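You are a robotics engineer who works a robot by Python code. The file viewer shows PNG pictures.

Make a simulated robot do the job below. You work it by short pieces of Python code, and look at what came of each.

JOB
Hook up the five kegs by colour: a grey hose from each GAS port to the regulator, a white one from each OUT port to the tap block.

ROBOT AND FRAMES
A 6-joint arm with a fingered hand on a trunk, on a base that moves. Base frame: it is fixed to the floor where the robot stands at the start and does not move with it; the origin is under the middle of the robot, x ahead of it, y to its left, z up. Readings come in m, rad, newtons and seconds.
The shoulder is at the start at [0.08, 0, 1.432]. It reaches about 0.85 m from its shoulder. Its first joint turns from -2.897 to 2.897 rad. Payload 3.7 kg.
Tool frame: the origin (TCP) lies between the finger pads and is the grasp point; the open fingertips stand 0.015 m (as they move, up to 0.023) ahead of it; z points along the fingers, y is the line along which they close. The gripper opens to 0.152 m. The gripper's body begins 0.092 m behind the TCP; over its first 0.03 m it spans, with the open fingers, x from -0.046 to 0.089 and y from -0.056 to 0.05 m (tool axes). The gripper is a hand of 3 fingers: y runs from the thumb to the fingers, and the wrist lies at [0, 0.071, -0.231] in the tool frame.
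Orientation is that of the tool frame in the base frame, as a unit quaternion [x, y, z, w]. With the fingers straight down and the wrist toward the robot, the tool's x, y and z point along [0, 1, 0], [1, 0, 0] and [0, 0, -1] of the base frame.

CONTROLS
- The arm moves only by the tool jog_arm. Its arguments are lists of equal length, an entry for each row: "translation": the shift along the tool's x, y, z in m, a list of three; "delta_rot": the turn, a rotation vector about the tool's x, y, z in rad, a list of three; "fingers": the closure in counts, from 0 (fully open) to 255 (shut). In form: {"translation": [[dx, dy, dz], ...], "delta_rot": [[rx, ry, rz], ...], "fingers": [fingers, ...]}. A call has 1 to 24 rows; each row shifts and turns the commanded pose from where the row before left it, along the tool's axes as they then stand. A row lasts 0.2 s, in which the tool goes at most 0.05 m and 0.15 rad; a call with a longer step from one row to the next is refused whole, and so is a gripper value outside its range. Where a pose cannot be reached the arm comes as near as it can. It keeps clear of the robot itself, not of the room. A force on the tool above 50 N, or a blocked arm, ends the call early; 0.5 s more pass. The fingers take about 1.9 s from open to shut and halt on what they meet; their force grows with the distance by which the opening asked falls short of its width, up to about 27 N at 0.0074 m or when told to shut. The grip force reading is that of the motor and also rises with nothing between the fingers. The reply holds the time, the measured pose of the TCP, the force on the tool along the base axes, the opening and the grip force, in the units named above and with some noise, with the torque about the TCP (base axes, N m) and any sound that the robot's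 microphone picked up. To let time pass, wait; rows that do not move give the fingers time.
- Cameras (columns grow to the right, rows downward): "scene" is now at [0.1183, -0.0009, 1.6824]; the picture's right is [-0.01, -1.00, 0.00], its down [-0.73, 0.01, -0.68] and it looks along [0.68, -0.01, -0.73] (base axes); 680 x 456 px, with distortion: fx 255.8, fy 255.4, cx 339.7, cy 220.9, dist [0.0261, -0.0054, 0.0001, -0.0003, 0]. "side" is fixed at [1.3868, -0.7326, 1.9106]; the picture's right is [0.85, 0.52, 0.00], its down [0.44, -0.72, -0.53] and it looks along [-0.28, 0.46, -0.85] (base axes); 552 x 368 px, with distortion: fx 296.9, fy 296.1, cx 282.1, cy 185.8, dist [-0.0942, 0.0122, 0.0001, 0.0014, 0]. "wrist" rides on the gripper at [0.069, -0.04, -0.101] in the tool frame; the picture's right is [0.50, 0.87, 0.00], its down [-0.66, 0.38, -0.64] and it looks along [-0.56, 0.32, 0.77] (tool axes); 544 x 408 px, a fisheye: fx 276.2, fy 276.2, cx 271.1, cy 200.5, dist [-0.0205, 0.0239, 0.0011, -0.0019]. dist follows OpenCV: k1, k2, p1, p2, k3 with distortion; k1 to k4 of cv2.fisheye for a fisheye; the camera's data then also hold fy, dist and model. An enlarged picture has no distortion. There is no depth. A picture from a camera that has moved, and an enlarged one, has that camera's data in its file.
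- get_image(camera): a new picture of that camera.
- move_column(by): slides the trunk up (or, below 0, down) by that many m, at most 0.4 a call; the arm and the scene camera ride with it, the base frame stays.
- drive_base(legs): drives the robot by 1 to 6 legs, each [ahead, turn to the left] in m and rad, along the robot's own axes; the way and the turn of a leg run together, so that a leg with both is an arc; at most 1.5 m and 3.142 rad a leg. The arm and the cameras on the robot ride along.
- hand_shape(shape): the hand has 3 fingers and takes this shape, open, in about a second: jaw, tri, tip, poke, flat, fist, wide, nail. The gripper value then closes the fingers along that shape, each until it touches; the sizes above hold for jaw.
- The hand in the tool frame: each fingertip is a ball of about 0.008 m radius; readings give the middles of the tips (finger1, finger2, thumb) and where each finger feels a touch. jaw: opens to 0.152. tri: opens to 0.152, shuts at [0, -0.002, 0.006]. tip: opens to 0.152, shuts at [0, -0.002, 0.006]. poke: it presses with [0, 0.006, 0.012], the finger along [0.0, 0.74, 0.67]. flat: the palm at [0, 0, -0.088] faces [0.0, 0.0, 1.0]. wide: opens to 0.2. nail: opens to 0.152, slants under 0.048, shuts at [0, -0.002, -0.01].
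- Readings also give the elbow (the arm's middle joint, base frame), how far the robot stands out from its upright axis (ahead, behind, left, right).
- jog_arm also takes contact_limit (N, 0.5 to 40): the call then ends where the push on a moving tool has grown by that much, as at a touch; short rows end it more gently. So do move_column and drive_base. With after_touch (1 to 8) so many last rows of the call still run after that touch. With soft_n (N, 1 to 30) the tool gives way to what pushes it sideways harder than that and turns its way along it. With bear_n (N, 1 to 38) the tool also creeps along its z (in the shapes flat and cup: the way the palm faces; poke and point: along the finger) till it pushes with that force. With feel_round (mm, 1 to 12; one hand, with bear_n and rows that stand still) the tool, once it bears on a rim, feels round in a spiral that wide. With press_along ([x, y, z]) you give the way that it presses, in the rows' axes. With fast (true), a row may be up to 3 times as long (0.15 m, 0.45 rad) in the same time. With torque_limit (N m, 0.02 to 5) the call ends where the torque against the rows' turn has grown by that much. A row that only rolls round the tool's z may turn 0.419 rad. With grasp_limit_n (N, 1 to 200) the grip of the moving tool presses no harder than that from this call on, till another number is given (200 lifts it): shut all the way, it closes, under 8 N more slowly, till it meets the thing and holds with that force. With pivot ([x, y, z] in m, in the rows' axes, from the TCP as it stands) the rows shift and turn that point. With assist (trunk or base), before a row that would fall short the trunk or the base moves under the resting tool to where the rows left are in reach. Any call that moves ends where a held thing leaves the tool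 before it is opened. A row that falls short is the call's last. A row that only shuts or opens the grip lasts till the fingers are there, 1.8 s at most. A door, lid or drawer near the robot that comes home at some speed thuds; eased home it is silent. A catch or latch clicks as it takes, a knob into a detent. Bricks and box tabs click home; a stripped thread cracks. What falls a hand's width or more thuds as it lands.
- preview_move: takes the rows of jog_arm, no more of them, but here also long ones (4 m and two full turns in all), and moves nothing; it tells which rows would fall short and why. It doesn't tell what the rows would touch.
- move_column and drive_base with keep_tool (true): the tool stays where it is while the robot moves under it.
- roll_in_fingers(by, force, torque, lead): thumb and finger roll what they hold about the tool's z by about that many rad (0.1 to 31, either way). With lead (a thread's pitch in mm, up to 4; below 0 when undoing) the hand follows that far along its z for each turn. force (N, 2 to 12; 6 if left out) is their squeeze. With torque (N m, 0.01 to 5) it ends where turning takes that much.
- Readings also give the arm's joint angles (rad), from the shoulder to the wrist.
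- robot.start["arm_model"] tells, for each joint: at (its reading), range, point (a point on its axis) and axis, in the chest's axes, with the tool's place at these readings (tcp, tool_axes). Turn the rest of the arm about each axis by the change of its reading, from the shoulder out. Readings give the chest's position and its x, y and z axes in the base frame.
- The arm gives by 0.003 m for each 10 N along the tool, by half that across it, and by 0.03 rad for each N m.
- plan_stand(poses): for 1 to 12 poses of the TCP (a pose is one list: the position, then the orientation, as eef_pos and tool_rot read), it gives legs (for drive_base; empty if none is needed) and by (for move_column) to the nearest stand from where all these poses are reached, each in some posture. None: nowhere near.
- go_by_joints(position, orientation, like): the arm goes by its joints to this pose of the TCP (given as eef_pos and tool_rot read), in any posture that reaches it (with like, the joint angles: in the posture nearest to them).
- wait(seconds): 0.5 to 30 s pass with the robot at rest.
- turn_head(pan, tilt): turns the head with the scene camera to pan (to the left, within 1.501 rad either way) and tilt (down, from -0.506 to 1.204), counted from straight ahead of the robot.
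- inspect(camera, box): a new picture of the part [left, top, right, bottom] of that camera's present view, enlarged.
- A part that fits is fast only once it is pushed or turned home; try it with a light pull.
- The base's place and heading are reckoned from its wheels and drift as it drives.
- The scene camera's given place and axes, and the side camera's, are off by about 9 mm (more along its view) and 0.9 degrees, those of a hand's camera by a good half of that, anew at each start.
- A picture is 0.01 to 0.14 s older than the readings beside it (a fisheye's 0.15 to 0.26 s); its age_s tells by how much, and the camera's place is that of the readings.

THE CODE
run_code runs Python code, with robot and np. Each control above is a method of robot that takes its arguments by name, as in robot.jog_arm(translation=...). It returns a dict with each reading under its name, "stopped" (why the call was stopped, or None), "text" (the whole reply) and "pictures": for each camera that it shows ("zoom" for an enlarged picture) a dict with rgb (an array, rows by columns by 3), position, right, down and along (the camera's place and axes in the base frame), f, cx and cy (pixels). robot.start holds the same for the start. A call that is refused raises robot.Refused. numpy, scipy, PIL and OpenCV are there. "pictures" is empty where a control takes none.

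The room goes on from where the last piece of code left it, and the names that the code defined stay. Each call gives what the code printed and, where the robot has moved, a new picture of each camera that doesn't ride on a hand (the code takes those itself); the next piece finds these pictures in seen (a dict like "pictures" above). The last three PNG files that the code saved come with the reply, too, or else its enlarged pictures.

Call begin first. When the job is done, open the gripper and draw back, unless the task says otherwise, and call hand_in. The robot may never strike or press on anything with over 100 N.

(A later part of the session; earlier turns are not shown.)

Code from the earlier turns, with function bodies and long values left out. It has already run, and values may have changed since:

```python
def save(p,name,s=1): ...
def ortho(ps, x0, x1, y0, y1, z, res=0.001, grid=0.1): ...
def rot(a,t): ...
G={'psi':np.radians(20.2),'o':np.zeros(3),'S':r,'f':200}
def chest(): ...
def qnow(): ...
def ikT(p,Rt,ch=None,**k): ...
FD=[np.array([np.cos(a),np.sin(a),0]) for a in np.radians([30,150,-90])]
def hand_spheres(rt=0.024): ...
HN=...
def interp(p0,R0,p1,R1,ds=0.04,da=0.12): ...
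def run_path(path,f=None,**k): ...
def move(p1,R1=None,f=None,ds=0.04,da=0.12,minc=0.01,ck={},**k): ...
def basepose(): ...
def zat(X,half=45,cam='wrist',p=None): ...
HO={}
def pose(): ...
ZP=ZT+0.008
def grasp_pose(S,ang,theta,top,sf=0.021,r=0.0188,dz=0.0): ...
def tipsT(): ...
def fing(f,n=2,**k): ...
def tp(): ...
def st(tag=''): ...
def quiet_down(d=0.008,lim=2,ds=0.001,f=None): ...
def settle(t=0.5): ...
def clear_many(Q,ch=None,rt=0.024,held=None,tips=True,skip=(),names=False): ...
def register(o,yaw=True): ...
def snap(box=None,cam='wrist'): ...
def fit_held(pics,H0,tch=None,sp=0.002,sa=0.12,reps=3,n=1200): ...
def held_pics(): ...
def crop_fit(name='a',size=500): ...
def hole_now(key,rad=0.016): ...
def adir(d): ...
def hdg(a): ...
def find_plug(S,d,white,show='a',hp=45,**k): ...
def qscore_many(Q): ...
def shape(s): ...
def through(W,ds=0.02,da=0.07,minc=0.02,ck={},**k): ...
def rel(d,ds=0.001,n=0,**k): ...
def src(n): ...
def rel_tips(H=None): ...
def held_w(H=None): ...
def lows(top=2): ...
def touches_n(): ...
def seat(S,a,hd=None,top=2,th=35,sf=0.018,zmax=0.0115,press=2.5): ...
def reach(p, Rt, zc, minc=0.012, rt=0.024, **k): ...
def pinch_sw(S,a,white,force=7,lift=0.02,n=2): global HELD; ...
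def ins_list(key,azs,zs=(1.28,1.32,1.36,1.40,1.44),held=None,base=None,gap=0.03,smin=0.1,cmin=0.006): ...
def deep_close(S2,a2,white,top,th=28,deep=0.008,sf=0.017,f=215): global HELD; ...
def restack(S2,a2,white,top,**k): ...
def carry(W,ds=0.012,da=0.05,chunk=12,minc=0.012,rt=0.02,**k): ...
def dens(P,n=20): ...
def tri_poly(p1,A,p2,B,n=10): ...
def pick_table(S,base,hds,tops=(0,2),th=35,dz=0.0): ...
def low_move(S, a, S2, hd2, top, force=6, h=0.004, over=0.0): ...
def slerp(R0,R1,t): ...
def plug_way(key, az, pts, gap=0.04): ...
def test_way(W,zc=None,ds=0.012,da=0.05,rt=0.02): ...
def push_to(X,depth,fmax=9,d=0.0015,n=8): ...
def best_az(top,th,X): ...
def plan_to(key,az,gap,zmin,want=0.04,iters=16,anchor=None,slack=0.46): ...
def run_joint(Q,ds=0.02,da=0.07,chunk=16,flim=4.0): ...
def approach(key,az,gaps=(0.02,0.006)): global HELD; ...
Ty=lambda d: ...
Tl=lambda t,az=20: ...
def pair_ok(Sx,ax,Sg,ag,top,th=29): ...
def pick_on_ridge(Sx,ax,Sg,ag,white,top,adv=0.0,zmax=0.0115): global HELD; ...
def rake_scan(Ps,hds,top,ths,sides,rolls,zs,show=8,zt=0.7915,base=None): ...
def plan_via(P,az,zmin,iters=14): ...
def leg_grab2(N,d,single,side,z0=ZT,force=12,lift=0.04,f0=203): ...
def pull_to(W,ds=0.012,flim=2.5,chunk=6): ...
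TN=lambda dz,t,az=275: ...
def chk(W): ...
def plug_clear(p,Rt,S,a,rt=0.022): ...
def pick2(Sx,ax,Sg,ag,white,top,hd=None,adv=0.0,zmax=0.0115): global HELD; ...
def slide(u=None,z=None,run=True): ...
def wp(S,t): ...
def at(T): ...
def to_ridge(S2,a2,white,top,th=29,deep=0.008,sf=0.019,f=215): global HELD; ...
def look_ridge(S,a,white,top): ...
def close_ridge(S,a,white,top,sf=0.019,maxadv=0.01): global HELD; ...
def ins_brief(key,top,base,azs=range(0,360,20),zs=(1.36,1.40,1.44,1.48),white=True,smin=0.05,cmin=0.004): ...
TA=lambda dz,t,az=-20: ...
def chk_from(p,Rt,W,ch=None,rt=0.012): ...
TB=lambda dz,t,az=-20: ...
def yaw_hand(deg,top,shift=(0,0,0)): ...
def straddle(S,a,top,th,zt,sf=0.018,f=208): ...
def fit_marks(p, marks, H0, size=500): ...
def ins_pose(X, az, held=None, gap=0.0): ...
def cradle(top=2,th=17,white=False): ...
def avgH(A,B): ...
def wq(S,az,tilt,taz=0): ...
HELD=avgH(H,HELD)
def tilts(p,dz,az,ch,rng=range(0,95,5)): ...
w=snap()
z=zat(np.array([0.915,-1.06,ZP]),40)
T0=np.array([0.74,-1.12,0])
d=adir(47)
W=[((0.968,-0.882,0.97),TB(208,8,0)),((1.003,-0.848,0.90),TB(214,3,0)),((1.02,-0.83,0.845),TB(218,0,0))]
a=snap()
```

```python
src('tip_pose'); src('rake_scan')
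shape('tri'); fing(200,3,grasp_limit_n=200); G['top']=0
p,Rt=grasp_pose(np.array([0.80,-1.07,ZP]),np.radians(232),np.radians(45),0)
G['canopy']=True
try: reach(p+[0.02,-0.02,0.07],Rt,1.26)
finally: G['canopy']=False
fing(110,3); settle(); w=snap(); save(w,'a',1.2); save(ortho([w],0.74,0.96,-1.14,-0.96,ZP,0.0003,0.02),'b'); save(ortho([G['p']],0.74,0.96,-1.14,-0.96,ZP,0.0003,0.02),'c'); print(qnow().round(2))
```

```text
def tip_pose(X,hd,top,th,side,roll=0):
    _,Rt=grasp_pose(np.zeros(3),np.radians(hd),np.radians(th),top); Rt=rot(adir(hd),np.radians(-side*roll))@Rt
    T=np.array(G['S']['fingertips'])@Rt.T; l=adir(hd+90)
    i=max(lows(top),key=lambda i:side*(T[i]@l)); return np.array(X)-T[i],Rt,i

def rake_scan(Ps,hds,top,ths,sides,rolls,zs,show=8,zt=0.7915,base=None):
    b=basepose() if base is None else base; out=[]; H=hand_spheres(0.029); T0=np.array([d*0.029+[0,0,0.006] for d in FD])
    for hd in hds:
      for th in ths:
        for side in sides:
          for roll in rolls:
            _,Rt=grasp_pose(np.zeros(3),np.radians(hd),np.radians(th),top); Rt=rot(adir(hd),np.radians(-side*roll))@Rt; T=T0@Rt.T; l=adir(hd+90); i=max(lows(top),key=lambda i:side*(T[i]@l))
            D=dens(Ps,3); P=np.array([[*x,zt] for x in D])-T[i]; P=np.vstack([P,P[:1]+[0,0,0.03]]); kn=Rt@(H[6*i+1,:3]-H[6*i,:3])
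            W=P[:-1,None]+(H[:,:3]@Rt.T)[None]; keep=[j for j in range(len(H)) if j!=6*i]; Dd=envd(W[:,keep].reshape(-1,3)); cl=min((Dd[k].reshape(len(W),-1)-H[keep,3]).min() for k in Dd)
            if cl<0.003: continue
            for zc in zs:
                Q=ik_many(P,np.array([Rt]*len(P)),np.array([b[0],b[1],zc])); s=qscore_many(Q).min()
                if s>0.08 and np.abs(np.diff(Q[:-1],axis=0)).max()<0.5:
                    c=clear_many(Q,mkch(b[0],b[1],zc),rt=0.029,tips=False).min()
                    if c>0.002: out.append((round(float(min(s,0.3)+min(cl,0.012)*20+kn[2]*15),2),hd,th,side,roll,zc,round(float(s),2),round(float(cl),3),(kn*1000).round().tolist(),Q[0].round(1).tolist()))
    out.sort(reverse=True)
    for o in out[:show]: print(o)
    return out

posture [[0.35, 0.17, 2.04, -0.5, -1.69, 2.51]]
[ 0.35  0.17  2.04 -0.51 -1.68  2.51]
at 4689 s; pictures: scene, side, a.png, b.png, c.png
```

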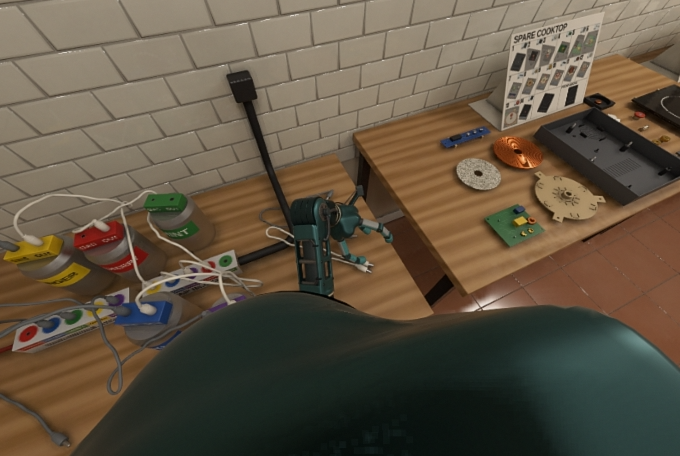

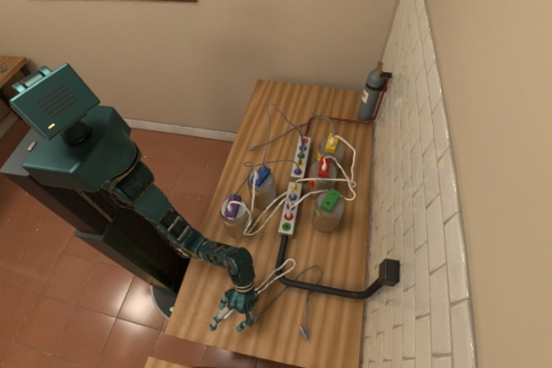

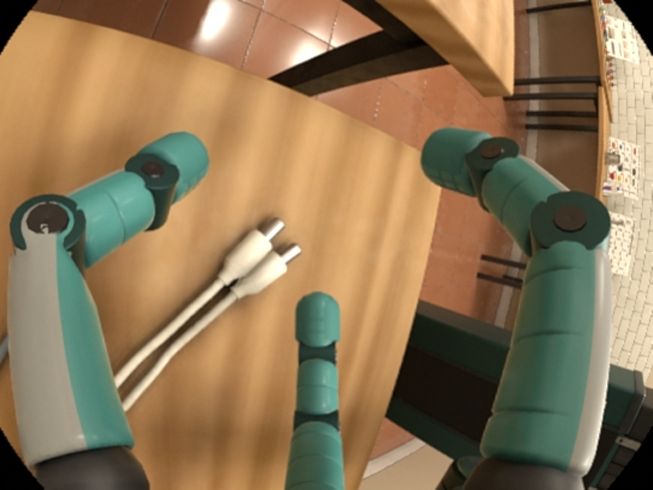

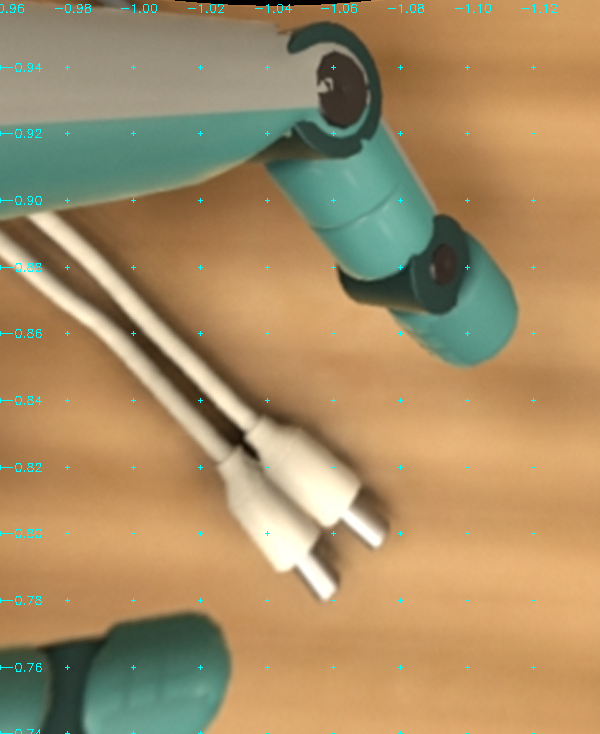

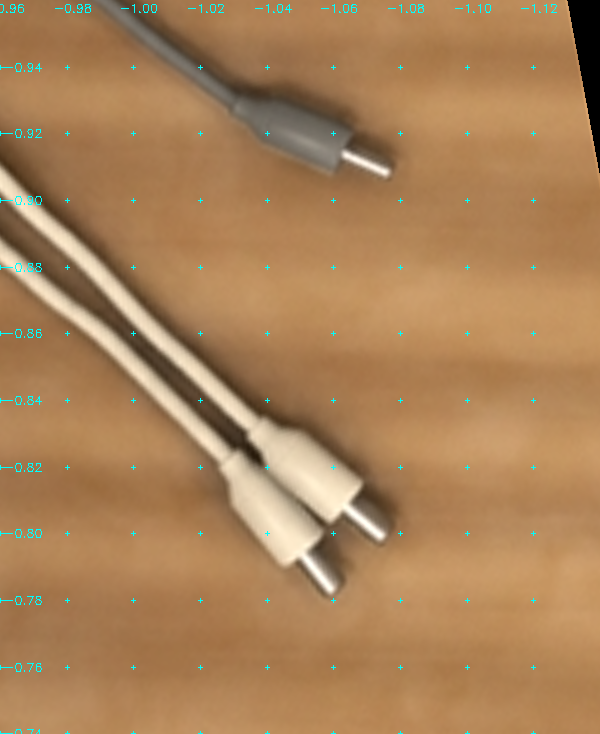

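```python
Sa,aa=np.array([0.8085,-1.0635,ZP]),adir(228)
Ps=[(0.8115,-1.0475),(0.800,-1.028),(0.785,-0.998)]
out=rake_scan(Ps,(215,230,245),0,(45,55,65),(-1,),(20,30),(1.26,1.30),show=0)
H=hand_spheres(0.029); T0=np.array([d*0.029+[0,0,0.006] for d in FD])
for o in out[:14]:
    _,hd,th,side,roll,zc=o[:6]; _,Rt=grasp_pose(np.zeros(3),np.radians(hd),np.radians(th),0); Rt=rot(adir(hd),np.radians(-side*roll))@Rt; T=T0@Rt.T; i=max(lows(0),key=lambda i:side*(T[i]@adir(hd+90)))
    Z=(H[:,:3]@Rt.T-T[i])[:,2]+0.79-H[:,3]; Z[6*i]=9; print(o[:8],o[8],'lowest other',HN[Z.argmin()],Z.min().round(4))
```

```text
at 4689 s; pictures: none, as the robot has not moved
```

```python
c,C=chest(); print(c,basepose())
for hd in (215,230,245):
  for th in (45,55,65):
    for side,roll in ((-1,20),(-1,-20),(1,20)):
        _,Rt=grasp_pose(np.zeros(3),np.radians(hd),np.radians(th),0); Rt=rot(adir(hd),np.radians(-side*roll))@Rt; T=T0@Rt.T; i=int(T[:,2].argmin())
        Z=(H[:,:3]@Rt.T-T[i])[:,2]+0.79-H[:,3]; Z[6*i]=9; row=[]
        for zc in (1.26,1.32,1.38):
            ch=(np.array([c[0],c[1],zc]),C); Q=[[q for q in ikT(np.array([*P,0.79])-T[i],Rt,ch) if q[4]<0] for P in (Ps[0],Ps[-1])]
            if all(Q): Q=np.array([q[0] for q in Q]); row.append((zc,round(float(qscore_many(Q).min()),2),Q[:,5].round(1).tolist(),clear_many(Q,ch,rt=0.029,tips=False,names=True,skip=('table',))[:3]))
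        if side*roll<0 or hd==230: print(hd,th,side,roll,'low',i,'lat',round(float(T[i]@adir(hd+90)),3),HN[Z.argmin()],Z.min().round(4),row[:2])
```

```text
[ 0.48310862 -0.82175989  1.2606    ] [ 0.48356149 -0.82001492  0.00457575]
215 45 -1 20 low 1 lat -0.019 f2k2 0.787 [(1.32, 0.02, [-3.0, -2.9], (0.0321, 'kegP', 'fore')), (1.38, 0.16, [-2.8, -2.7], (0.0379, 'kegP', 'fore'))]
215 55 -1 20 low 1 lat -0.019 f2k2 0.7905 [(1.38, 0.1, [-2.9, -2.7], (0.0449, 'self', 'elbow'))]
215 65 -1 20 low 1 lat -0.02 f2k2 0.7935 [(1.38, 0.01, [-3.0, -2.8], (0.0138, 'self', 'elbow'))]
230 45 -1 20 low 1 lat -0.019 f2k2 0.787 [(1.38, 0.03, [-3.0, -2.8], (0.0252, 'kegP', 'wrist'))]
230 45 -1 -20 low 2 lat 0.019 tk2 0.787 [(1.26, 0.09, [2.5, 2.6], (0.0516, 'kegP', 'elbow')), (1.32, 0.2, [2.6, 2.7], (0.0595, 'kegP', 'elbow'))]
230 45 1 20 low 2 lat 0.019 tk2 0.787 [(1.26, 0.09, [2.5, 2.6], (0.0516, 'kegP', 'elbow')), (1.32, 0.2, [2.6, 2.7], (0.0595, 'kegP', 'elbow'))]
230 55 -1 20 low 1 lat -0.019 f2k2 0.7905 [(1.26, 0.01, [2.8, 3.0], (0.0115, 'self', 'elbow'))]
230 55 -1 -20 low 2 lat 0.019 tk2 0.7905 [(1.26, 0.07, [2.5, 2.6], (0.0696, 'kegP', 'elbow')), (1.32, 0.22, [2.6, 2.7], (0.0771, 'kegP', 'elbow'))]
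230 55 1 20 low 2 lat 0.019 tk2 0.7905 [(1.26, 0.07, [2.5, 2.6], (0.0696, 'kegP', 'elbow')), (1.32, 0.22, [2.6, 2.7], (0.0771, 'kegP', 'elbow'))]
230 65 -1 20 low 1 lat -0.02 f2k2 0.7935 [(1.26, 0.11, [2.7, 2.8], (-0.0035, 'self', 'elbow')), (1.32, 0.03, [2.7, 3.0], (-0.0133, 'self', 'elbow'))]
230 65 -1 -20 low 2 lat 0.02 tk2 0.7935 [(1.26, 0.06, [2.6, 2.7], (0.0892, 'kegP', 'elbow')), (1.32, 0.23, [2.6, 2.7], (0.0943, 'self', 'elbow'))]
230 65 1 20 low 2 lat 0.02 tk2 0.7935 [(1.26, 0.06, [2.6, 2.7], (0.0892, 'kegP', 'elbow')), (1.32, 0.23, [2.6, 2.7], (0.0943, 'self', 'elbow'))]
245 45 -1 20 low 1 lat -0.019 f2k2 0.787 [(1.26, 0.09, [2.7, 2.9], (-0.0106, 'self', 'elbow'))]
245 55 -1 20 low 1 lat -0.019 f2k2 0.7905 [(1.26, 0.23, [2.5, 2.7], (-0.0209, 'self', 'elbow')), (1.32, 0.15, [2.5, 2.8], (-0.027, 'self', 'elbow'))]
245 65 -1 20 low 1 lat -0.02 f2k2 0.7935 [(1.26, 0.22, [2.3, 2.4], (-0.0157, 'self', 'elbow')), (1.32, 0.42, [2.2, 2.4], (-0.0236, 'self', 'elbow'))]
at 4689 s; pictures: none, as the robot has not moved
```

```python
def rake2(Ps,Rt,i,zt=0.7905,lim=3.5,cl=4,up=0.03,f=185,zh=0.815):
    fing(f); T=np.array(G['S']['fingertips'])@Rt.T; X=Ps[0]
    move(np.array([X[0],X[1],zh])-T[i],Rt,minc=-0.001,ds=0.012,da=0.06,ck={'rt':0.03,'tips':False}); settle(); e=np.array([X[0],X[1],0])-tipsT()[i]*[1,1,0]
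    if np.abs(e).max()>0.0007: rel(e,0.003,n=2)
    quiet_down(tipsT()[i,2]-zt,lim,0.002); st('down')
    if tipsT()[i,2]>0.7965: print('HIGH'); rel([0,0,0.015],0.005); return False
    p0,R0=pose(); t0=tipsT()[i]; path=[]; pc=p0
    for P in Ps[1:]:
        p1=p0+np.array([P[0]-t0[0],P[1]-t0[1],0]); path+=interp(pc,R0,p1,R0,0.004); pc=p1
    r=run_path(path,contact_limit=cl); st('pushed')
    d=np.array(Ps[-1][:2])-np.array(Ps[-2][:2]); d=np.array([*d,0])/np.linalg.norm(d)
    rel(-d*0.003,0.003); rel([0,0,up],0.01); settle(); return True
for hd in (225,240,255):
  for th in (104,):
    _,Rt=grasp_pose(np.zeros(3),np.radians(hd),np.radians(th),0); T=T0@Rt.T; i=0; Z=(H[:,:3]@Rt.T-T[i])[:,2]+0.79-H[:,3]; Z[0]=9; row=[]
    for zc in (1.32,1.38,1.44):
        ch=(np.array([c[0],c[1],zc]),C); Q=[[q for q in ikT(np.array([*P,z])-T[i],Rt,ch) if q[4]<0] for P,z in ((Ps[0],0.79),(Ps[-1],0.79),(Ps[-1],0.83))]
        if all(Q): Q=np.array([q[0] for q in Q]); row.append((zc,round(float(qscore_many(Q).min()),2),Q[:,5].round(1).tolist(),Q[:,1].round(2).tolist(),clear_many(Q,ch,rt=0.029,tips=False,names=True,skip=('table',))[:3]))
    print(hd,th,HN[Z.argmin()],Z.min().round(4),row)
```

```text
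225 104 f2tip 0.7925 [(1.32, 0.25, [2.5, 2.6, 2.7], [-0.05, -0.21, -0.19], (0.0425, 'self', 'elbow')), (1.38, 0.35, [2.4, 2.4, 2.5], [-0.06, -0.22, -0.22], (0.0412, 'self', 'elbow')), (1.44, 0.46, [2.2, 2.2, 2.3], [-0.02, -0.19, -0.21], (0.0427, 'self', 'elbow'))]
240 104 f2tip 0.7925 [(1.32, 0.39, [2.3, 2.3, 2.4], [0.01, -0.15, -0.12], (0.0554, 'self', 'elbow')), (1.38, 0.51, [2.2, 2.2, 2.3], [0.0, -0.16, -0.16], (0.0541, 'self', 'elbow')), (1.44, 0.62, [2.0, 2.0, 2.1], [0.04, -0.13, -0.15], (0.0553, 'self', 'elbow'))]
255 104 f2tip 0.7925 [(1.32, 0.23, [2.1, 2.1, 2.3], [0.08, -0.09, -0.06], (0.0679, 'self', 'elbow')), (1.38, 0.38, [2.0, 2.0, 2.1], [0.07, -0.09, -0.09], (0.0666, 'self', 'elbow')), (1.44, 0.53, [1.8, 1.8, 1.9], [0.11, -0.06, -0.09], (0.0678, 'self', 'elbow'))]
at 4689 s; pictures: none, as the robot has not moved
```

```python
fing(185,2); slide(z=1.38)
_,Rt=grasp_pose(np.zeros(3),np.radians(235),np.radians(108),0); T=np.array(G['S']['fingertips'])@Rt.T
Ps=[(0.8105,-1.0485),(0.800,-1.028),(0.783,-0.996)]
move(np.array([*Ps[0],0.85])-T[0],Rt,ds=0.02,da=0.1,ck={'rt':0.03}); print(rake2(Ps,Rt,0))
rel([0,0,0.03],0.01); z=snap((185,270,285,340),'side'); save(snap(),'a',1.2); save(z,'b',1.3)
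```

```text
slide (0.0679, 'kegP', 'elbow', 0) [ 0.35  0.08  1.68 -0.53 -1.29  2.73]
slid z 0.8719 tipz [0.888  0.8569 0.8577] r [0.0284 0.0284 0.0288] tz [0.0058 0.0065 0.0056] [False, False, False] chord None 0.0424 0.1 [-0.6, 0.1, -0.6]
[ 0.484 -0.82   0.005] [ 0.483 -0.821  1.379] [-0.0001  0.0007  0.0007]
down z 0.8173 tipz [0.8028 0.8155 0.8163] r [0.0278 0.0284 0.0288] tz [0.0062 0.0065 0.0056] [True, False, False] chord None 0.0419 0.0 [-0.5, 0.5, 3.1]
HIGH
False
at 4703 s; pictures: scene, side, a.png, b.png
```

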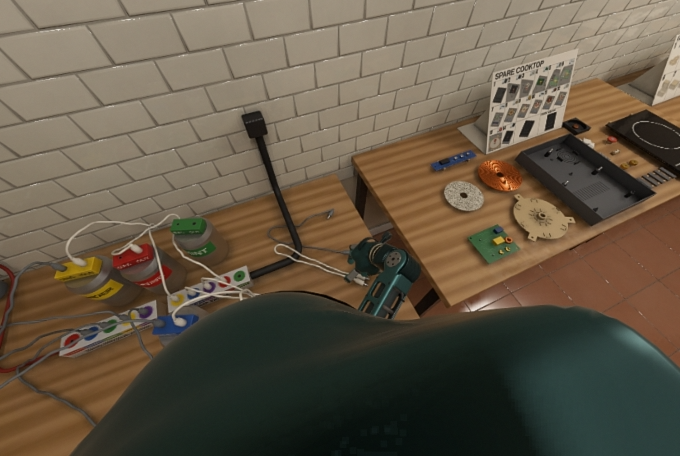

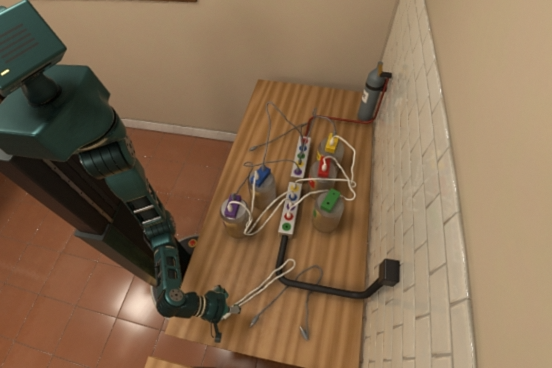

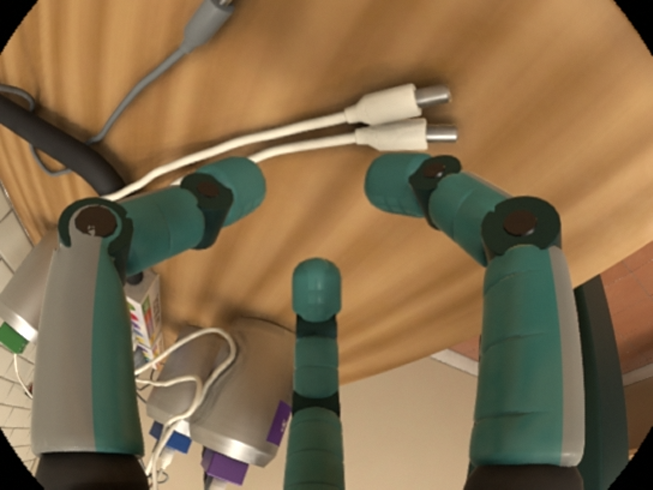

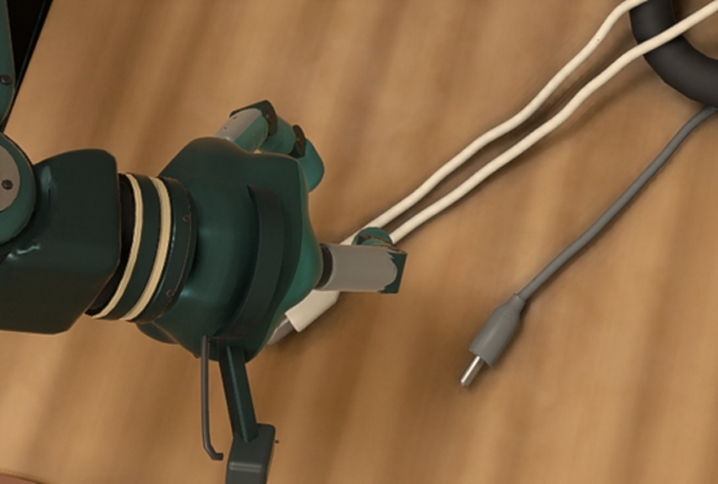

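```python
Ps=[(0.7905,-1.0675),(0.783,-1.055),(0.797,-1.041),(0.804,-1.030),(0.800,-1.010),(0.792,-0.990)]
print(rake2(Ps,Rt,0,lim=2.5))
rel([0,0,0.02],0.01); w=snap(); save(w,'a',1.2); save(ortho([w],0.72,0.94,-1.12,-0.92,ZP,0.0003,0.02),'b')
```

```text
down z 0.8048 tipz [0.7905 0.803  0.8041] r [0.0287 0.0284 0.0288] tz [0.0057 0.0065 0.0056] [False, False, False] chord None 0.0423 0.0 [-0.2, 0.4, 0.6]
pushed z 0.8055 tipz [0.7911 0.8036 0.8048] r [0.0287 0.0284 0.0288] tz [0.0057 0.0065 0.0056] [False, False, False] chord None 0.0423 0.1 [0.7, -0.2, 0.7]
True
at 4717 s; pictures: scene, side, a.png, b.png
```

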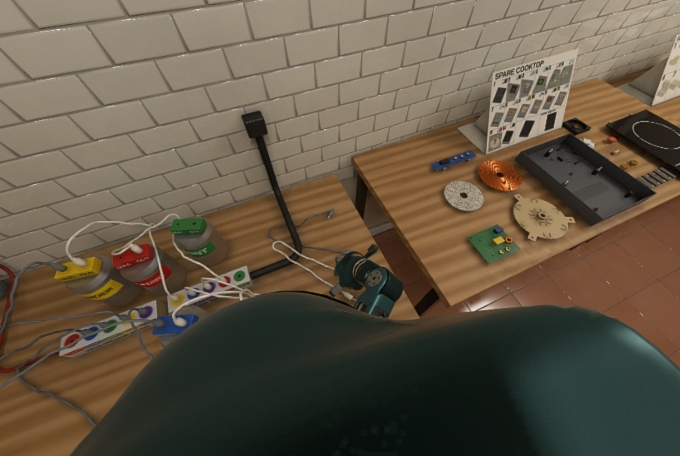

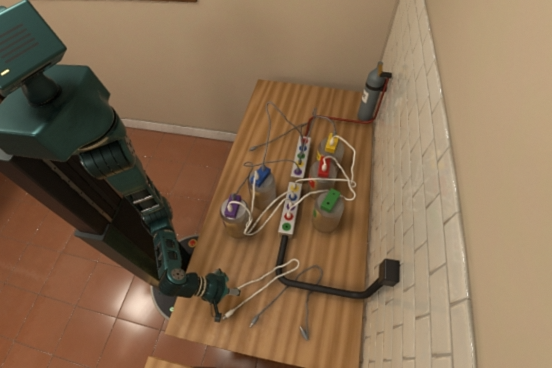

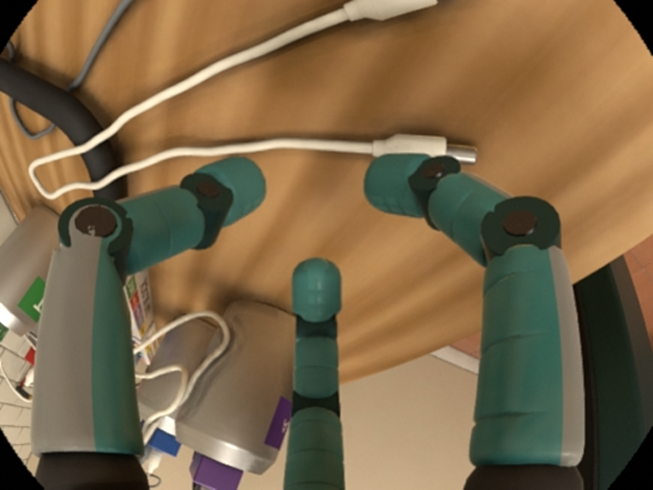

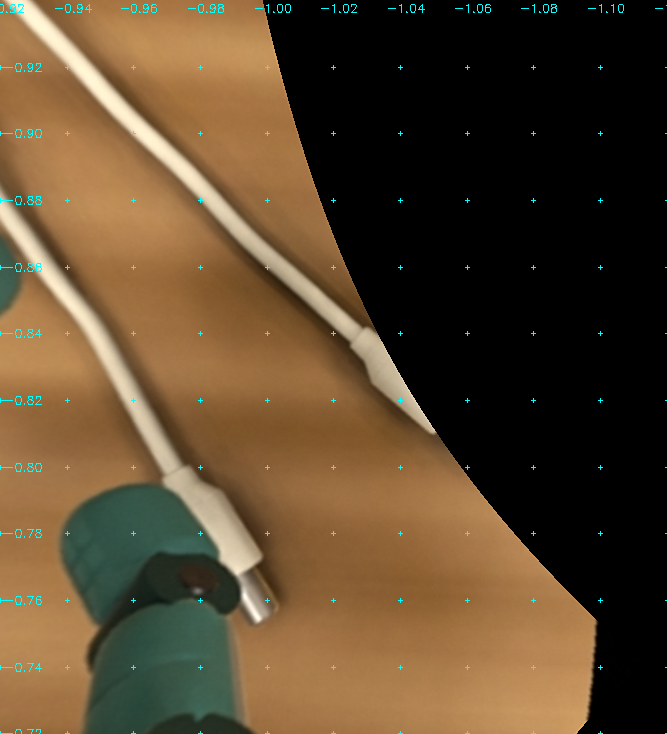

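```python
fing(200,2); p,Rt=grasp_pose(np.array([0.814,-1.054,ZP]),np.radians(232),np.radians(45),0)
move(p+[0.02,-0.02,0.07],Rt,ds=0.02,da=0.1,ck={'rt':0.03}); slide(z=1.22); fing(110,3); settle(); save(snap(),'a',1.2)
Sw,aw=find_plug((0.814,-1.054),228,True,show='b')
p,Rt=grasp_pose(np.array([0.914,-1.064,ZP]),np.radians(245),np.radians(42),0); move(p+[0.01,-0.02,0.06],Rt,ds=0.02,ck={'rt':0.05}); settle()
Sg,ag=find_plug((0.914,-1.064),246,False,show='c')
print(plug_clear(*grasp_pose(Sw,np.radians(hdg(aw)),np.radians(35),0),Sg,ag)); pair_ok(Sw,aw,Sg,ag,0)
```

```text
slide (0.058, 'kegP', 'elbow', 0) [ 0.3   0.26  2.09 -0.54 -1.82  2.47]
slid z 0.8685 tipz [0.8812 0.8556 0.8559] r [0.0237 0.0245 0.0245] tz [0.0058 0.0053 0.0058] [False, False, False] chord None 0.0327 0.0 [-0.1, 0.4, -0.3]
[ 0.484 -0.82   0.005] [ 0.484 -0.821  1.22 ] [-0.0004  0.0005 -0.0009]
plug [ 0.8166 -1.0558  0.7885] -130.3 0.804
plug [ 0.9137 -1.063   0.7882] -114.4 0.772
(0.0071, 'tk1', np.int64(4))
pair 0.3 (0.02, 'kegP', 'elbow', 3) [ 0.16  0.13  1.86 -0.73 -1.63  2.68] [ 0.09  0.26  1.64 -0.75 -1.45  2.55]
at 4728 s; pictures: scene, side, a.png, b.png, c.png
```

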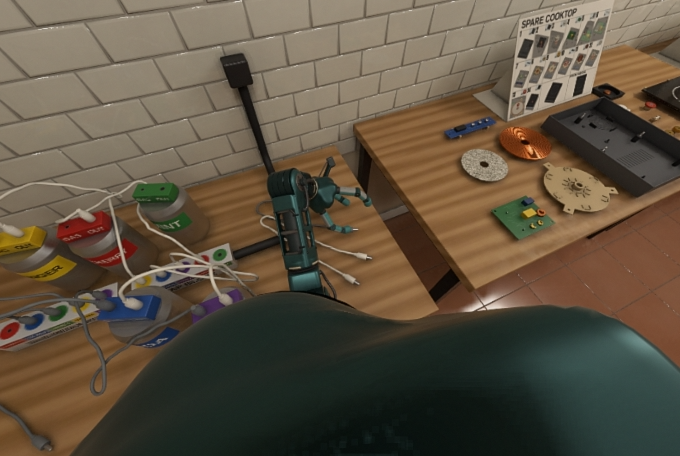

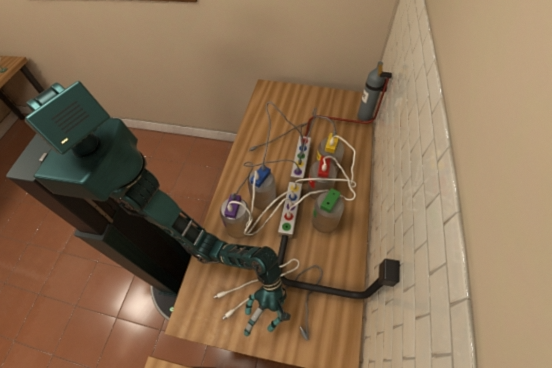

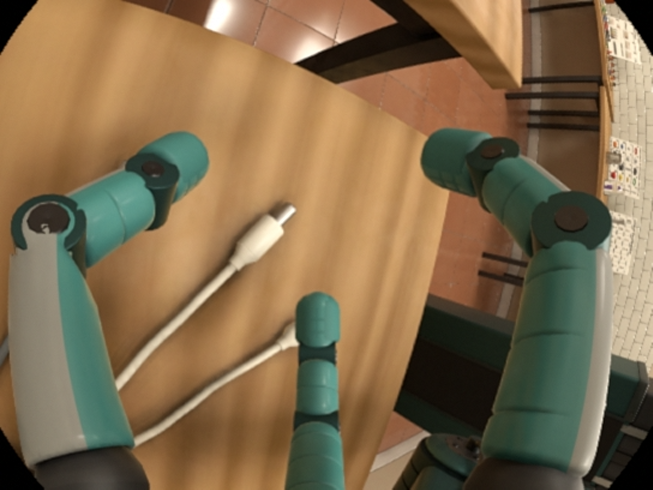

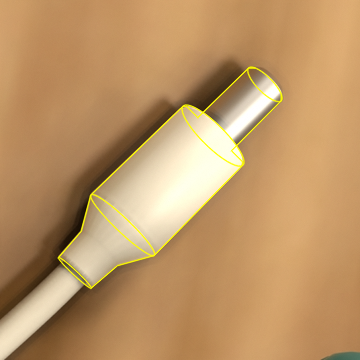

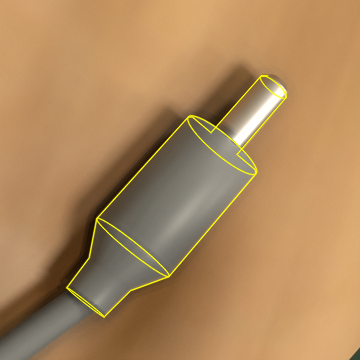

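```python
def ease_back(S2,a2,back=0.03,up=0.012):
    p,Rt=pose(); S,a=held_w(); ax=np.cross(a,a2); ang=np.arcsin(np.linalg.norm(ax)); R1=(rot(ax/np.linalg.norm(ax),ang) if ang>1e-3 else np.eye(3))@Rt
    p1=np.array([S2[0],S2[1],ZP+0.016+up])-a2*back-R1@HELD['S']; through([(p+[0,0,0.006],Rt),(p1,R1)],ds=0.01,minc=-1); st('eased')
fing(208,2); p,Rt=grasp_pose(Sw,np.radians(hdg(aw)),np.radians(35),0); move(p+[0,0,0.05],Rt,ds=0.02,ck={'rt':0.024})
if seat(Sw,aw,top=0):
    pinch_sw(Sw,aw,True,force=6,lift=0.021,n=1)
    if touches_n()>=2: ease_back(Sg,ag)
    if touches_n()>=2: Sx,ax=to_ridge(Sg,ag,True,0)
```

```text
208 z 0.8017 tipz [0.8172 0.7898 0.7894] r [0.0228 0.0219 0.0213] tz [0.0054 0.0058 0.0061] [False, False, True] chord None 0.0272 0.0 [0.6, 0.3, 0.9]
219 z 0.7994 tipz [0.8109 0.7889 0.7888] r [0.018  0.0176 0.0185] tz [0.0056 0.0061 0.0057] [False, True, True] chord 20.8 0.0206 0.5 [1.6, 0.3, 2.7]
pinched z 0.7982 tipz [0.8035 0.7897 0.7886] r [0.008  0.0151 0.0174] tz [0.0023 0.005  0.0047] [False, True, True] chord 17.3 0.0196 6.0 [0.8, -0.1, 1.5]
lifted z 0.819 tipz [0.8256 0.8091 0.8082] r [0.0119 0.0156 0.0168] tz [0.0055 0.006  0.0064] [False, True, True] chord 14.1 0.0162 2.8 [0.0, -0.9, 0.4]
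held [ 1.2 -1.  22.3] [0.532 0.255 0.807] th 36.2 score 0.6 off []
tips (behind shoulder, left, up) mm [[6.9, -0.4, 19.1], [18.8, -14.0, 3.2], [17.7, 13.7, 1.4]]
eased z 0.8291 tipz [0.8355 0.8192 0.8182] r [0.0119 0.0156 0.0168] tz [0.0055 0.006  0.0064] [False, True, True] chord 15.2 0.016 3.0 [0.3, -0.1, -0.5]
over twin z 0.8173 tipz [0.8237 0.8073 0.8064] r [0.0119 0.0156 0.0168] tz [0.0055 0.006  0.0064] [False, True, True] chord 14.1 0.016 3.7 [-0.1, 0.2, 0.0]
low z 0.8076 tipz [0.8218 0.796  0.7966] r [0.0195 0.0192 0.0196] tz [0.0056 0.0058 0.0057] [False, False, False] chord None 0.0234 0.0 [-0.6, -0.5, 0.6]
on ridge [ 0.9158 -1.063   0.8034] -109.0 pitch -5.3 0.706 lower tips behind 17.9
at 4751 s; pictures: scene, side, a.png
```

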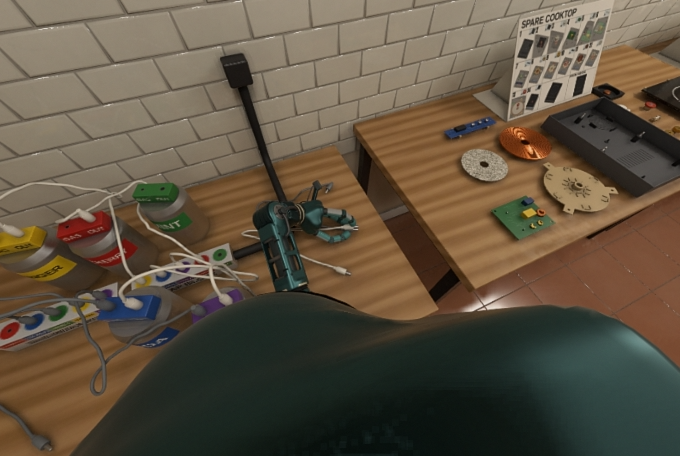

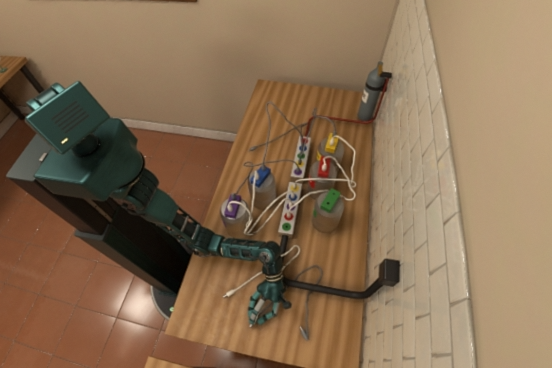

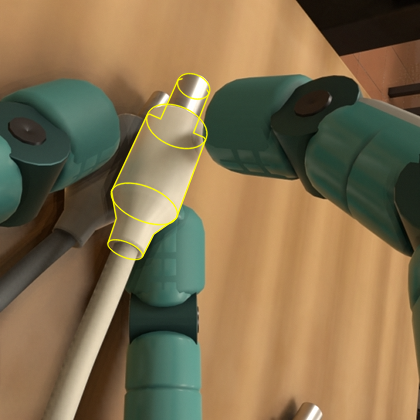

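```python
close_ridge(Sx,ax,True,0,sf=0.018)
if touches_n()>=2:
    fing(255,5,grasp_limit_n=200); st('full'); settle(2.0); st('wait')
    H=fit_held(held_pics()[:1],HELD,tp(),sa=0.2); rel_tips(H); HELD=H; crop_fit('a')
for b in (0.484,0.55):
    print('base',b); ins_list('tapG',[260,270,280,290,300],zs=(1.44,1.48),held=HELD,base=(b,-0.82),smin=0.03,cmin=0.0)
```

```text
10 N z 0.8076 tipz [0.8171 0.7988 0.7992] r [0.0144 0.0141 0.0133] tz [0.0063 0.0067 0.0055] [True, True, True] chord 15.3 0.0111 6.6 [-0.5, -0.3, 0.2]
up z 0.8196 tipz [0.8291 0.8109 0.8112] r [0.0144 0.0141 0.0133] tz [0.0063 0.0067 0.0055] [True, True, True] chord 16.1 0.0111 7.5 [0.2, 0.7, -0.5]
held [ 5.   0.9 20.8] [0.349 0.058 0.935] th 20.7 score 0.494 off []
tips (behind shoulder, left, up) mm [[10.6, 0.1, 13.9], [18.7, -12.4, -5.2], [16.9, 11.8, -6.1]]
full z 0.8194 tipz [0.8288 0.8107 0.8109] r [0.0144 0.0122 0.0131] tz [0.0063 0.0064 0.0056] [True, True, True] chord 14.4 0.0107 18.7 [-0.4, 0.8, 0.0]
wait z 0.8194 tipz [0.8289 0.8107 0.8109] r [0.014  0.0122 0.0131] tz [0.0054 0.0064 0.0056] [True, True, True] chord 14.5 0.0108 18.9 [0.3, -0.4, -0.1]
held [ 4.9  0.8 20. ] [0.29  0.054 0.956] th 17.2 score 0.498 off []
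tips (behind shoulder, left, up) mm [[11.5, -0.1, 13.1], [17.2, -10.8, -6.4], [15.9, 11.0, -7.0]]
base 0.484
260 (0.2, 1.48, (0.0389, 'blocks', 'f1m'), [-0.09, 0.19, 1.25, 0.57, -0.81, 2.72])
260 (0.11, 1.44, (0.0356, 'plugPo', 'elbow'), [-0.09, 0.17, 1.44, 0.5, -0.95, 2.83])
270 (0.42, 1.48, (0.039, 'blocks', 'f1m'), [-0.07, 0.24, 1.17, 0.69, -0.91, 2.49])
270 (0.32, 1.44, (0.0358, 'plugPo', 'elbow'), [-0.07, 0.22, 1.37, 0.62, -1.05, 2.61])
280 (0.5, 1.44, (0.0364, 'plugtapR', 'tm'), [-0.05, 0.27, 1.28, 0.71, -1.14, 2.43])
280 (0.44, 1.48, (0.0364, 'plugtapR', 'tm'), [-0.05, 0.31, 1.08, 0.77, -1.01, 2.29])
290 (0.52, 1.44, (0.0302, 'plugtapR', 'tm'), [-0.05, 0.34, 1.19, 0.76, -1.24, 2.26])
290 (0.36, 1.48, (0.0302, 'plugtapR', 'tm'), [-0.05, 0.38, 0.96, 0.82, -1.11, 2.12])
300 (0.44, 1.44, (0.024, 'plugtapR', 'tm'), [-0.05, 0.41, 1.08, 0.8, -1.33, 2.1])
300 (0.26, 1.48, (0.024, 'plugtapR', 'tm'), [-0.05, 0.46, 0.82, 0.84, -1.2, 1.95])
base 0.55
260 (0.15, 1.48, (0.0389, 'blocks', 'f1m'), [-0.12, -0.02, 1.51, 0.53, -0.85, 2.78])
260 (0.07, 1.44, (0.034, 'plugPo', 'elbow'), [-0.12, -0.03, 1.68, 0.47, -0.98, 2.87])
270 (0.36, 1.48, (0.039, 'blocks', 'f1m'), [-0.08, 0.03, 1.45, 0.65, -0.96, 2.56])
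270 (0.27, 1.44, (0.032, 'plugPo', 'elbow'), [-0.08, 0.02, 1.63, 0.6, -1.08, 2.66])
280 (0.54, 1.48, (0.0364, 'plugtapR', 'tm'), [-0.06, 0.09, 1.39, 0.73, -1.07, 2.37])
280 (0.44, 1.44, (0.0325, 'plugPo', 'elbow'), [-0.06, 0.07, 1.56, 0.68, -1.19, 2.49])
290 (0.6, 1.48, (0.0302, 'plugtapR', 'tm'), [-0.05, 0.14, 1.31, 0.78, -1.18, 2.21])
290 (0.59, 1.44, (0.0302, 'plugtapR', 'tm'), [-0.05, 0.12, 1.49, 0.74, -1.3, 2.33])
300 (0.54, 1.48, (0.024, 'plugtapR', 'tm'), [-0.06, 0.21, 1.23, 0.81, -1.29, 2.07])
300 (0.52, 1.44, (0.024, 'plugtapR', 'tm'), [-0.06, 0.18, 1.42, 0.78, -1.41, 2.19])
at 4756 s; pictures: scene, side, b.png, a.png
```

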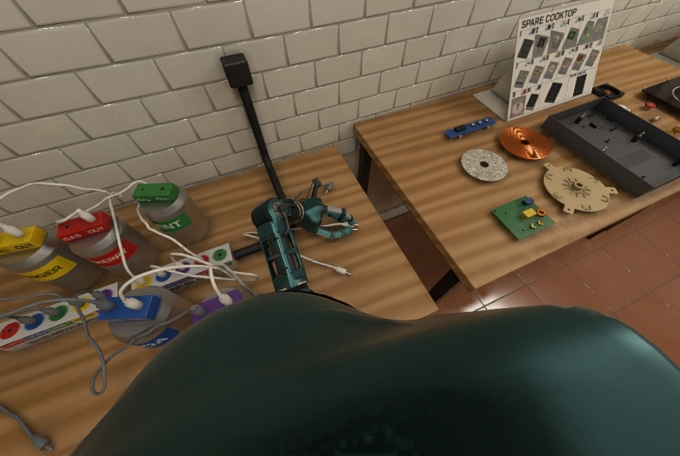

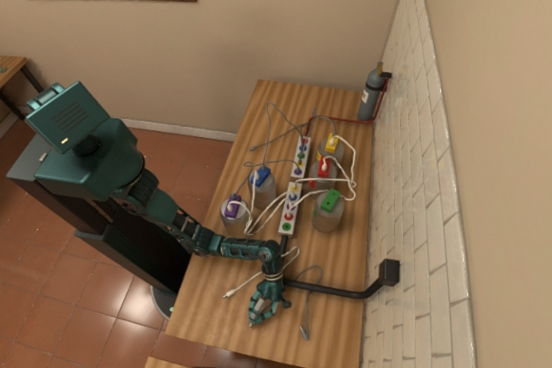

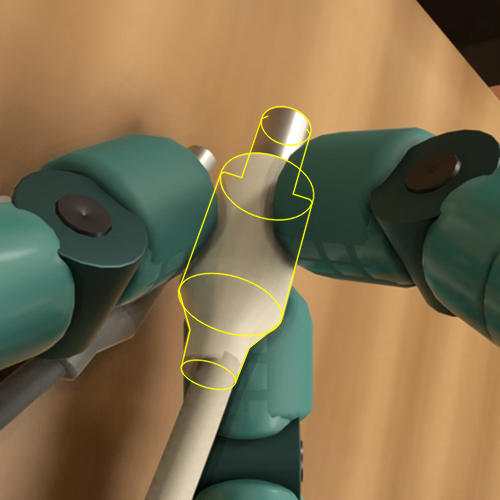

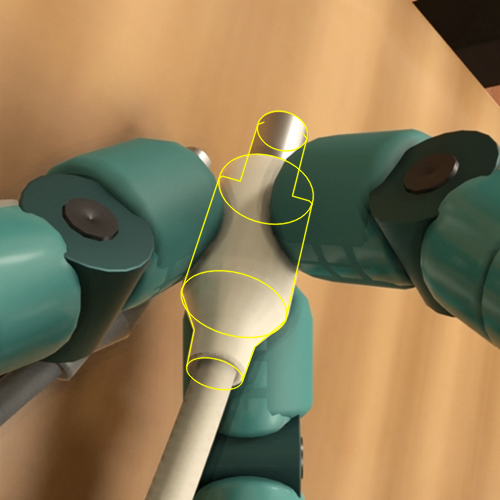

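```python
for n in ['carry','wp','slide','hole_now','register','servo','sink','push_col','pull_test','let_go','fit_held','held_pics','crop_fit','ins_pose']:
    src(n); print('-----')
print(st()); print(HELD); print({k:v for k,v in G.items() if k in ('top','target','canopy')})
```

```text
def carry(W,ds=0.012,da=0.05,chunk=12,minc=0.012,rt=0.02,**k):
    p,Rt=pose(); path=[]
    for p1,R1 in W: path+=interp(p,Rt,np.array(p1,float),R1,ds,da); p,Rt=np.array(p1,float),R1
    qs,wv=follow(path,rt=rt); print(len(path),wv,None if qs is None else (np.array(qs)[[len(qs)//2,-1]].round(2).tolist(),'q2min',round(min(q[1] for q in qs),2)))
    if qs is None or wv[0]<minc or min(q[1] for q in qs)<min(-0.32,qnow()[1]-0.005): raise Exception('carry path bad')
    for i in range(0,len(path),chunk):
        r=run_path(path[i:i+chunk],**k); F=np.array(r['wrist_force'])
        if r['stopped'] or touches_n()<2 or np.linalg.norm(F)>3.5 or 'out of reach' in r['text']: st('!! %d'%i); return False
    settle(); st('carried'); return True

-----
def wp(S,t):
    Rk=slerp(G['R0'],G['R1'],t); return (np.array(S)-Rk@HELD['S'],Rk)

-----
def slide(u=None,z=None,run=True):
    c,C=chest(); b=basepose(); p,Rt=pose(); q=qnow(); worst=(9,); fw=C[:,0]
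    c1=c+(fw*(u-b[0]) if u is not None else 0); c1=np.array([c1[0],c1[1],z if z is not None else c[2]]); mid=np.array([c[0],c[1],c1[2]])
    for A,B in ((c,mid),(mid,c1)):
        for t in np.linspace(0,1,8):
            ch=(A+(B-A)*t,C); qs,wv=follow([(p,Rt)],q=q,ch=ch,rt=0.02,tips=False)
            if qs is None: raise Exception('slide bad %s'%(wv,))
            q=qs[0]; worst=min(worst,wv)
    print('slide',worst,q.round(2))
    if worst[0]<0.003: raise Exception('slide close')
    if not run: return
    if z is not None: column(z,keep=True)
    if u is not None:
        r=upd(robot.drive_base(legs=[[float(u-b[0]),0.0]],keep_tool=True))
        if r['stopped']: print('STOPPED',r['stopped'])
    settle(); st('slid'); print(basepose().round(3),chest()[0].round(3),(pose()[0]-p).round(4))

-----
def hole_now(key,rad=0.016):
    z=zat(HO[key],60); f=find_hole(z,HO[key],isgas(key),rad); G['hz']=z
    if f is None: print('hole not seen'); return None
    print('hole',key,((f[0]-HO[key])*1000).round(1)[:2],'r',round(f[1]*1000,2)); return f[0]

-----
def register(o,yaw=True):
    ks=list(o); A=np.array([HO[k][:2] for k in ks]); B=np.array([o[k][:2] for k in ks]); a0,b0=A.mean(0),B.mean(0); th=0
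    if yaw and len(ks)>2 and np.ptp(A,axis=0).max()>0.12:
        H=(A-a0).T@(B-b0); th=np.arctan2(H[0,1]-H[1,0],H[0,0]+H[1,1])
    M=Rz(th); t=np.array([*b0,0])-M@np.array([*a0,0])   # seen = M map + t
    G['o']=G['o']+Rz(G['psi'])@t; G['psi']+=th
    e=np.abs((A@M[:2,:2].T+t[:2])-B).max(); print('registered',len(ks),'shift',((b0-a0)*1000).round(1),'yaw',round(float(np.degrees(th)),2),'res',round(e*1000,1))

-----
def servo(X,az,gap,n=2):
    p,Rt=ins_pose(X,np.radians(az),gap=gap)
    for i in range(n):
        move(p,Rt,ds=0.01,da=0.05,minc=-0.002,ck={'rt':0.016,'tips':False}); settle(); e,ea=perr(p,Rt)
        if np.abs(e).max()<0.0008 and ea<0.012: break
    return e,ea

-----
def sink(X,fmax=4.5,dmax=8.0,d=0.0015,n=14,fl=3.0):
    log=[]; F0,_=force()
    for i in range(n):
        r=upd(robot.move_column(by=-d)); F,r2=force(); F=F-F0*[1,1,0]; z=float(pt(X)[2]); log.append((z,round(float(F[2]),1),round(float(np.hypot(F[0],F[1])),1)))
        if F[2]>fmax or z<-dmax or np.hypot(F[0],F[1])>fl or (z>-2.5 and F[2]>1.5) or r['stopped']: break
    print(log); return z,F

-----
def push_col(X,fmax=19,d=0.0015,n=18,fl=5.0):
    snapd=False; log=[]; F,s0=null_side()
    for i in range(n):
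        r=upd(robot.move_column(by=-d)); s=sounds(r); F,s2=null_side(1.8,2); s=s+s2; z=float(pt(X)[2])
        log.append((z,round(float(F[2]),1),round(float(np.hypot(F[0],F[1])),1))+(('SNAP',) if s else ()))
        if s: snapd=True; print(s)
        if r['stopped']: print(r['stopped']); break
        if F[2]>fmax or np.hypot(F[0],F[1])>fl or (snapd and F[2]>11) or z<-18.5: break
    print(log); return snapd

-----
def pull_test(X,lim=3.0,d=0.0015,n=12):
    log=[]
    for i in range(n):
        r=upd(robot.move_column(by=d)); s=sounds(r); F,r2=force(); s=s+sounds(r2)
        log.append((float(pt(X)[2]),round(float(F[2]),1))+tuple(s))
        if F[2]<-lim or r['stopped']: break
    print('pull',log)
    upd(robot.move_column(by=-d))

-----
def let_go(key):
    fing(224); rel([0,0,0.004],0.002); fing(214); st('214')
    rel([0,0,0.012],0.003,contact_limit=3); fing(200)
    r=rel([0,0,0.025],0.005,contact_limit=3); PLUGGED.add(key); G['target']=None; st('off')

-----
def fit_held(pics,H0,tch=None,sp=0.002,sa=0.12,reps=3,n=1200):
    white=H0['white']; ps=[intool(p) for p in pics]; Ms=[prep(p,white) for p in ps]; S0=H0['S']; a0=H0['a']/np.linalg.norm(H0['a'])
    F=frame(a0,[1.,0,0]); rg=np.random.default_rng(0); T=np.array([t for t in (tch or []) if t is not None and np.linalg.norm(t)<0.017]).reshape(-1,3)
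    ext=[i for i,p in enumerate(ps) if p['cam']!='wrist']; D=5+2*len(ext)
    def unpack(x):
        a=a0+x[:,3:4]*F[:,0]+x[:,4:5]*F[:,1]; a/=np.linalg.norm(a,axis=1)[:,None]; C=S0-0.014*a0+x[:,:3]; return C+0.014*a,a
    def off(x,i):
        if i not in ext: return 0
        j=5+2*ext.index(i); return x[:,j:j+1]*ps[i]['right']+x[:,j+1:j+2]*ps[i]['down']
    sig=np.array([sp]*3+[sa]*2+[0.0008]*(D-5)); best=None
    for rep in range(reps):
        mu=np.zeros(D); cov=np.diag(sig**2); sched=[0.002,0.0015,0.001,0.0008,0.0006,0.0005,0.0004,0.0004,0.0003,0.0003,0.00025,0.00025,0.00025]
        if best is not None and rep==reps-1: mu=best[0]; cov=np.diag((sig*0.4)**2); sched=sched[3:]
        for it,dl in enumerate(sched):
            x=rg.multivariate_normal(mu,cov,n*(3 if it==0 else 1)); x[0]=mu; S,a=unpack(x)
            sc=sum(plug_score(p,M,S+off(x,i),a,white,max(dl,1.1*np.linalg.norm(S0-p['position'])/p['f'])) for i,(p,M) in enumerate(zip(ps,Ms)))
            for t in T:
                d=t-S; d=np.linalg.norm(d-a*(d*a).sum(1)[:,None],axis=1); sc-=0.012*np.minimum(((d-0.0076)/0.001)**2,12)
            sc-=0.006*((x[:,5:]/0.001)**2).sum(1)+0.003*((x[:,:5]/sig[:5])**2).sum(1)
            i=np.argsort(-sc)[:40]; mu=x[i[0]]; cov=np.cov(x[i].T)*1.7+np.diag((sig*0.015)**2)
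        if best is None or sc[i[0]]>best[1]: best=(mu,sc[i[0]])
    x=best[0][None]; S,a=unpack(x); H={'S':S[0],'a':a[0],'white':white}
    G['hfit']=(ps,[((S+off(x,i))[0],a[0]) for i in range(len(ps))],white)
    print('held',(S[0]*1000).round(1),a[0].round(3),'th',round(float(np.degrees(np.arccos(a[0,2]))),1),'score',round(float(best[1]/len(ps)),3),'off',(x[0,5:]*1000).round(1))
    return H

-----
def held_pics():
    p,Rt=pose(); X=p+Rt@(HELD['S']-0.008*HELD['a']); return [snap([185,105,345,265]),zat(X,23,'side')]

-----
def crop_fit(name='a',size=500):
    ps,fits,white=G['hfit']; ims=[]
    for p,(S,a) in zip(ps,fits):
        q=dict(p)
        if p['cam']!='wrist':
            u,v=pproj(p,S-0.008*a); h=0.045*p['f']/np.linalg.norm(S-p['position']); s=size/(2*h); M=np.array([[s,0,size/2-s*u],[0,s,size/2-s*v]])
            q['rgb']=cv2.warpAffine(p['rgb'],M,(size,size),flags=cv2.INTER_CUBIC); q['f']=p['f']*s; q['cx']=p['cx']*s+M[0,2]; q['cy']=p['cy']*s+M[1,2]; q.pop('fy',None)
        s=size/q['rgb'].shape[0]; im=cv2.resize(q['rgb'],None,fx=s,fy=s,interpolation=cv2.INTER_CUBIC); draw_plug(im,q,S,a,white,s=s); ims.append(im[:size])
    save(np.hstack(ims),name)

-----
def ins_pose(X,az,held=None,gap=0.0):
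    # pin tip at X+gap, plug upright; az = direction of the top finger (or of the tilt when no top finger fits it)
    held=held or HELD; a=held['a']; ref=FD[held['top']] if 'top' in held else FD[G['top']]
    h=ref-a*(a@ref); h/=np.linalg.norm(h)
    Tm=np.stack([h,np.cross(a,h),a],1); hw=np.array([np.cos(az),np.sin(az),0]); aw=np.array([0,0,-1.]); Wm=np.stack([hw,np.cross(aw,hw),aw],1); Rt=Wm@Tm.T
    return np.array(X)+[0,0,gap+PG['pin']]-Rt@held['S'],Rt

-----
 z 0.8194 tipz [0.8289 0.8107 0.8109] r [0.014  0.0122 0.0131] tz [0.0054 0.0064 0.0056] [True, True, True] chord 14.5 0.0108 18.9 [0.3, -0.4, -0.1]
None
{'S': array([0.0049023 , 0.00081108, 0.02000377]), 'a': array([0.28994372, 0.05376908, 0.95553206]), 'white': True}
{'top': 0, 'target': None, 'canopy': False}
at 4756 s; pictures: none, as the robot has not moved
```

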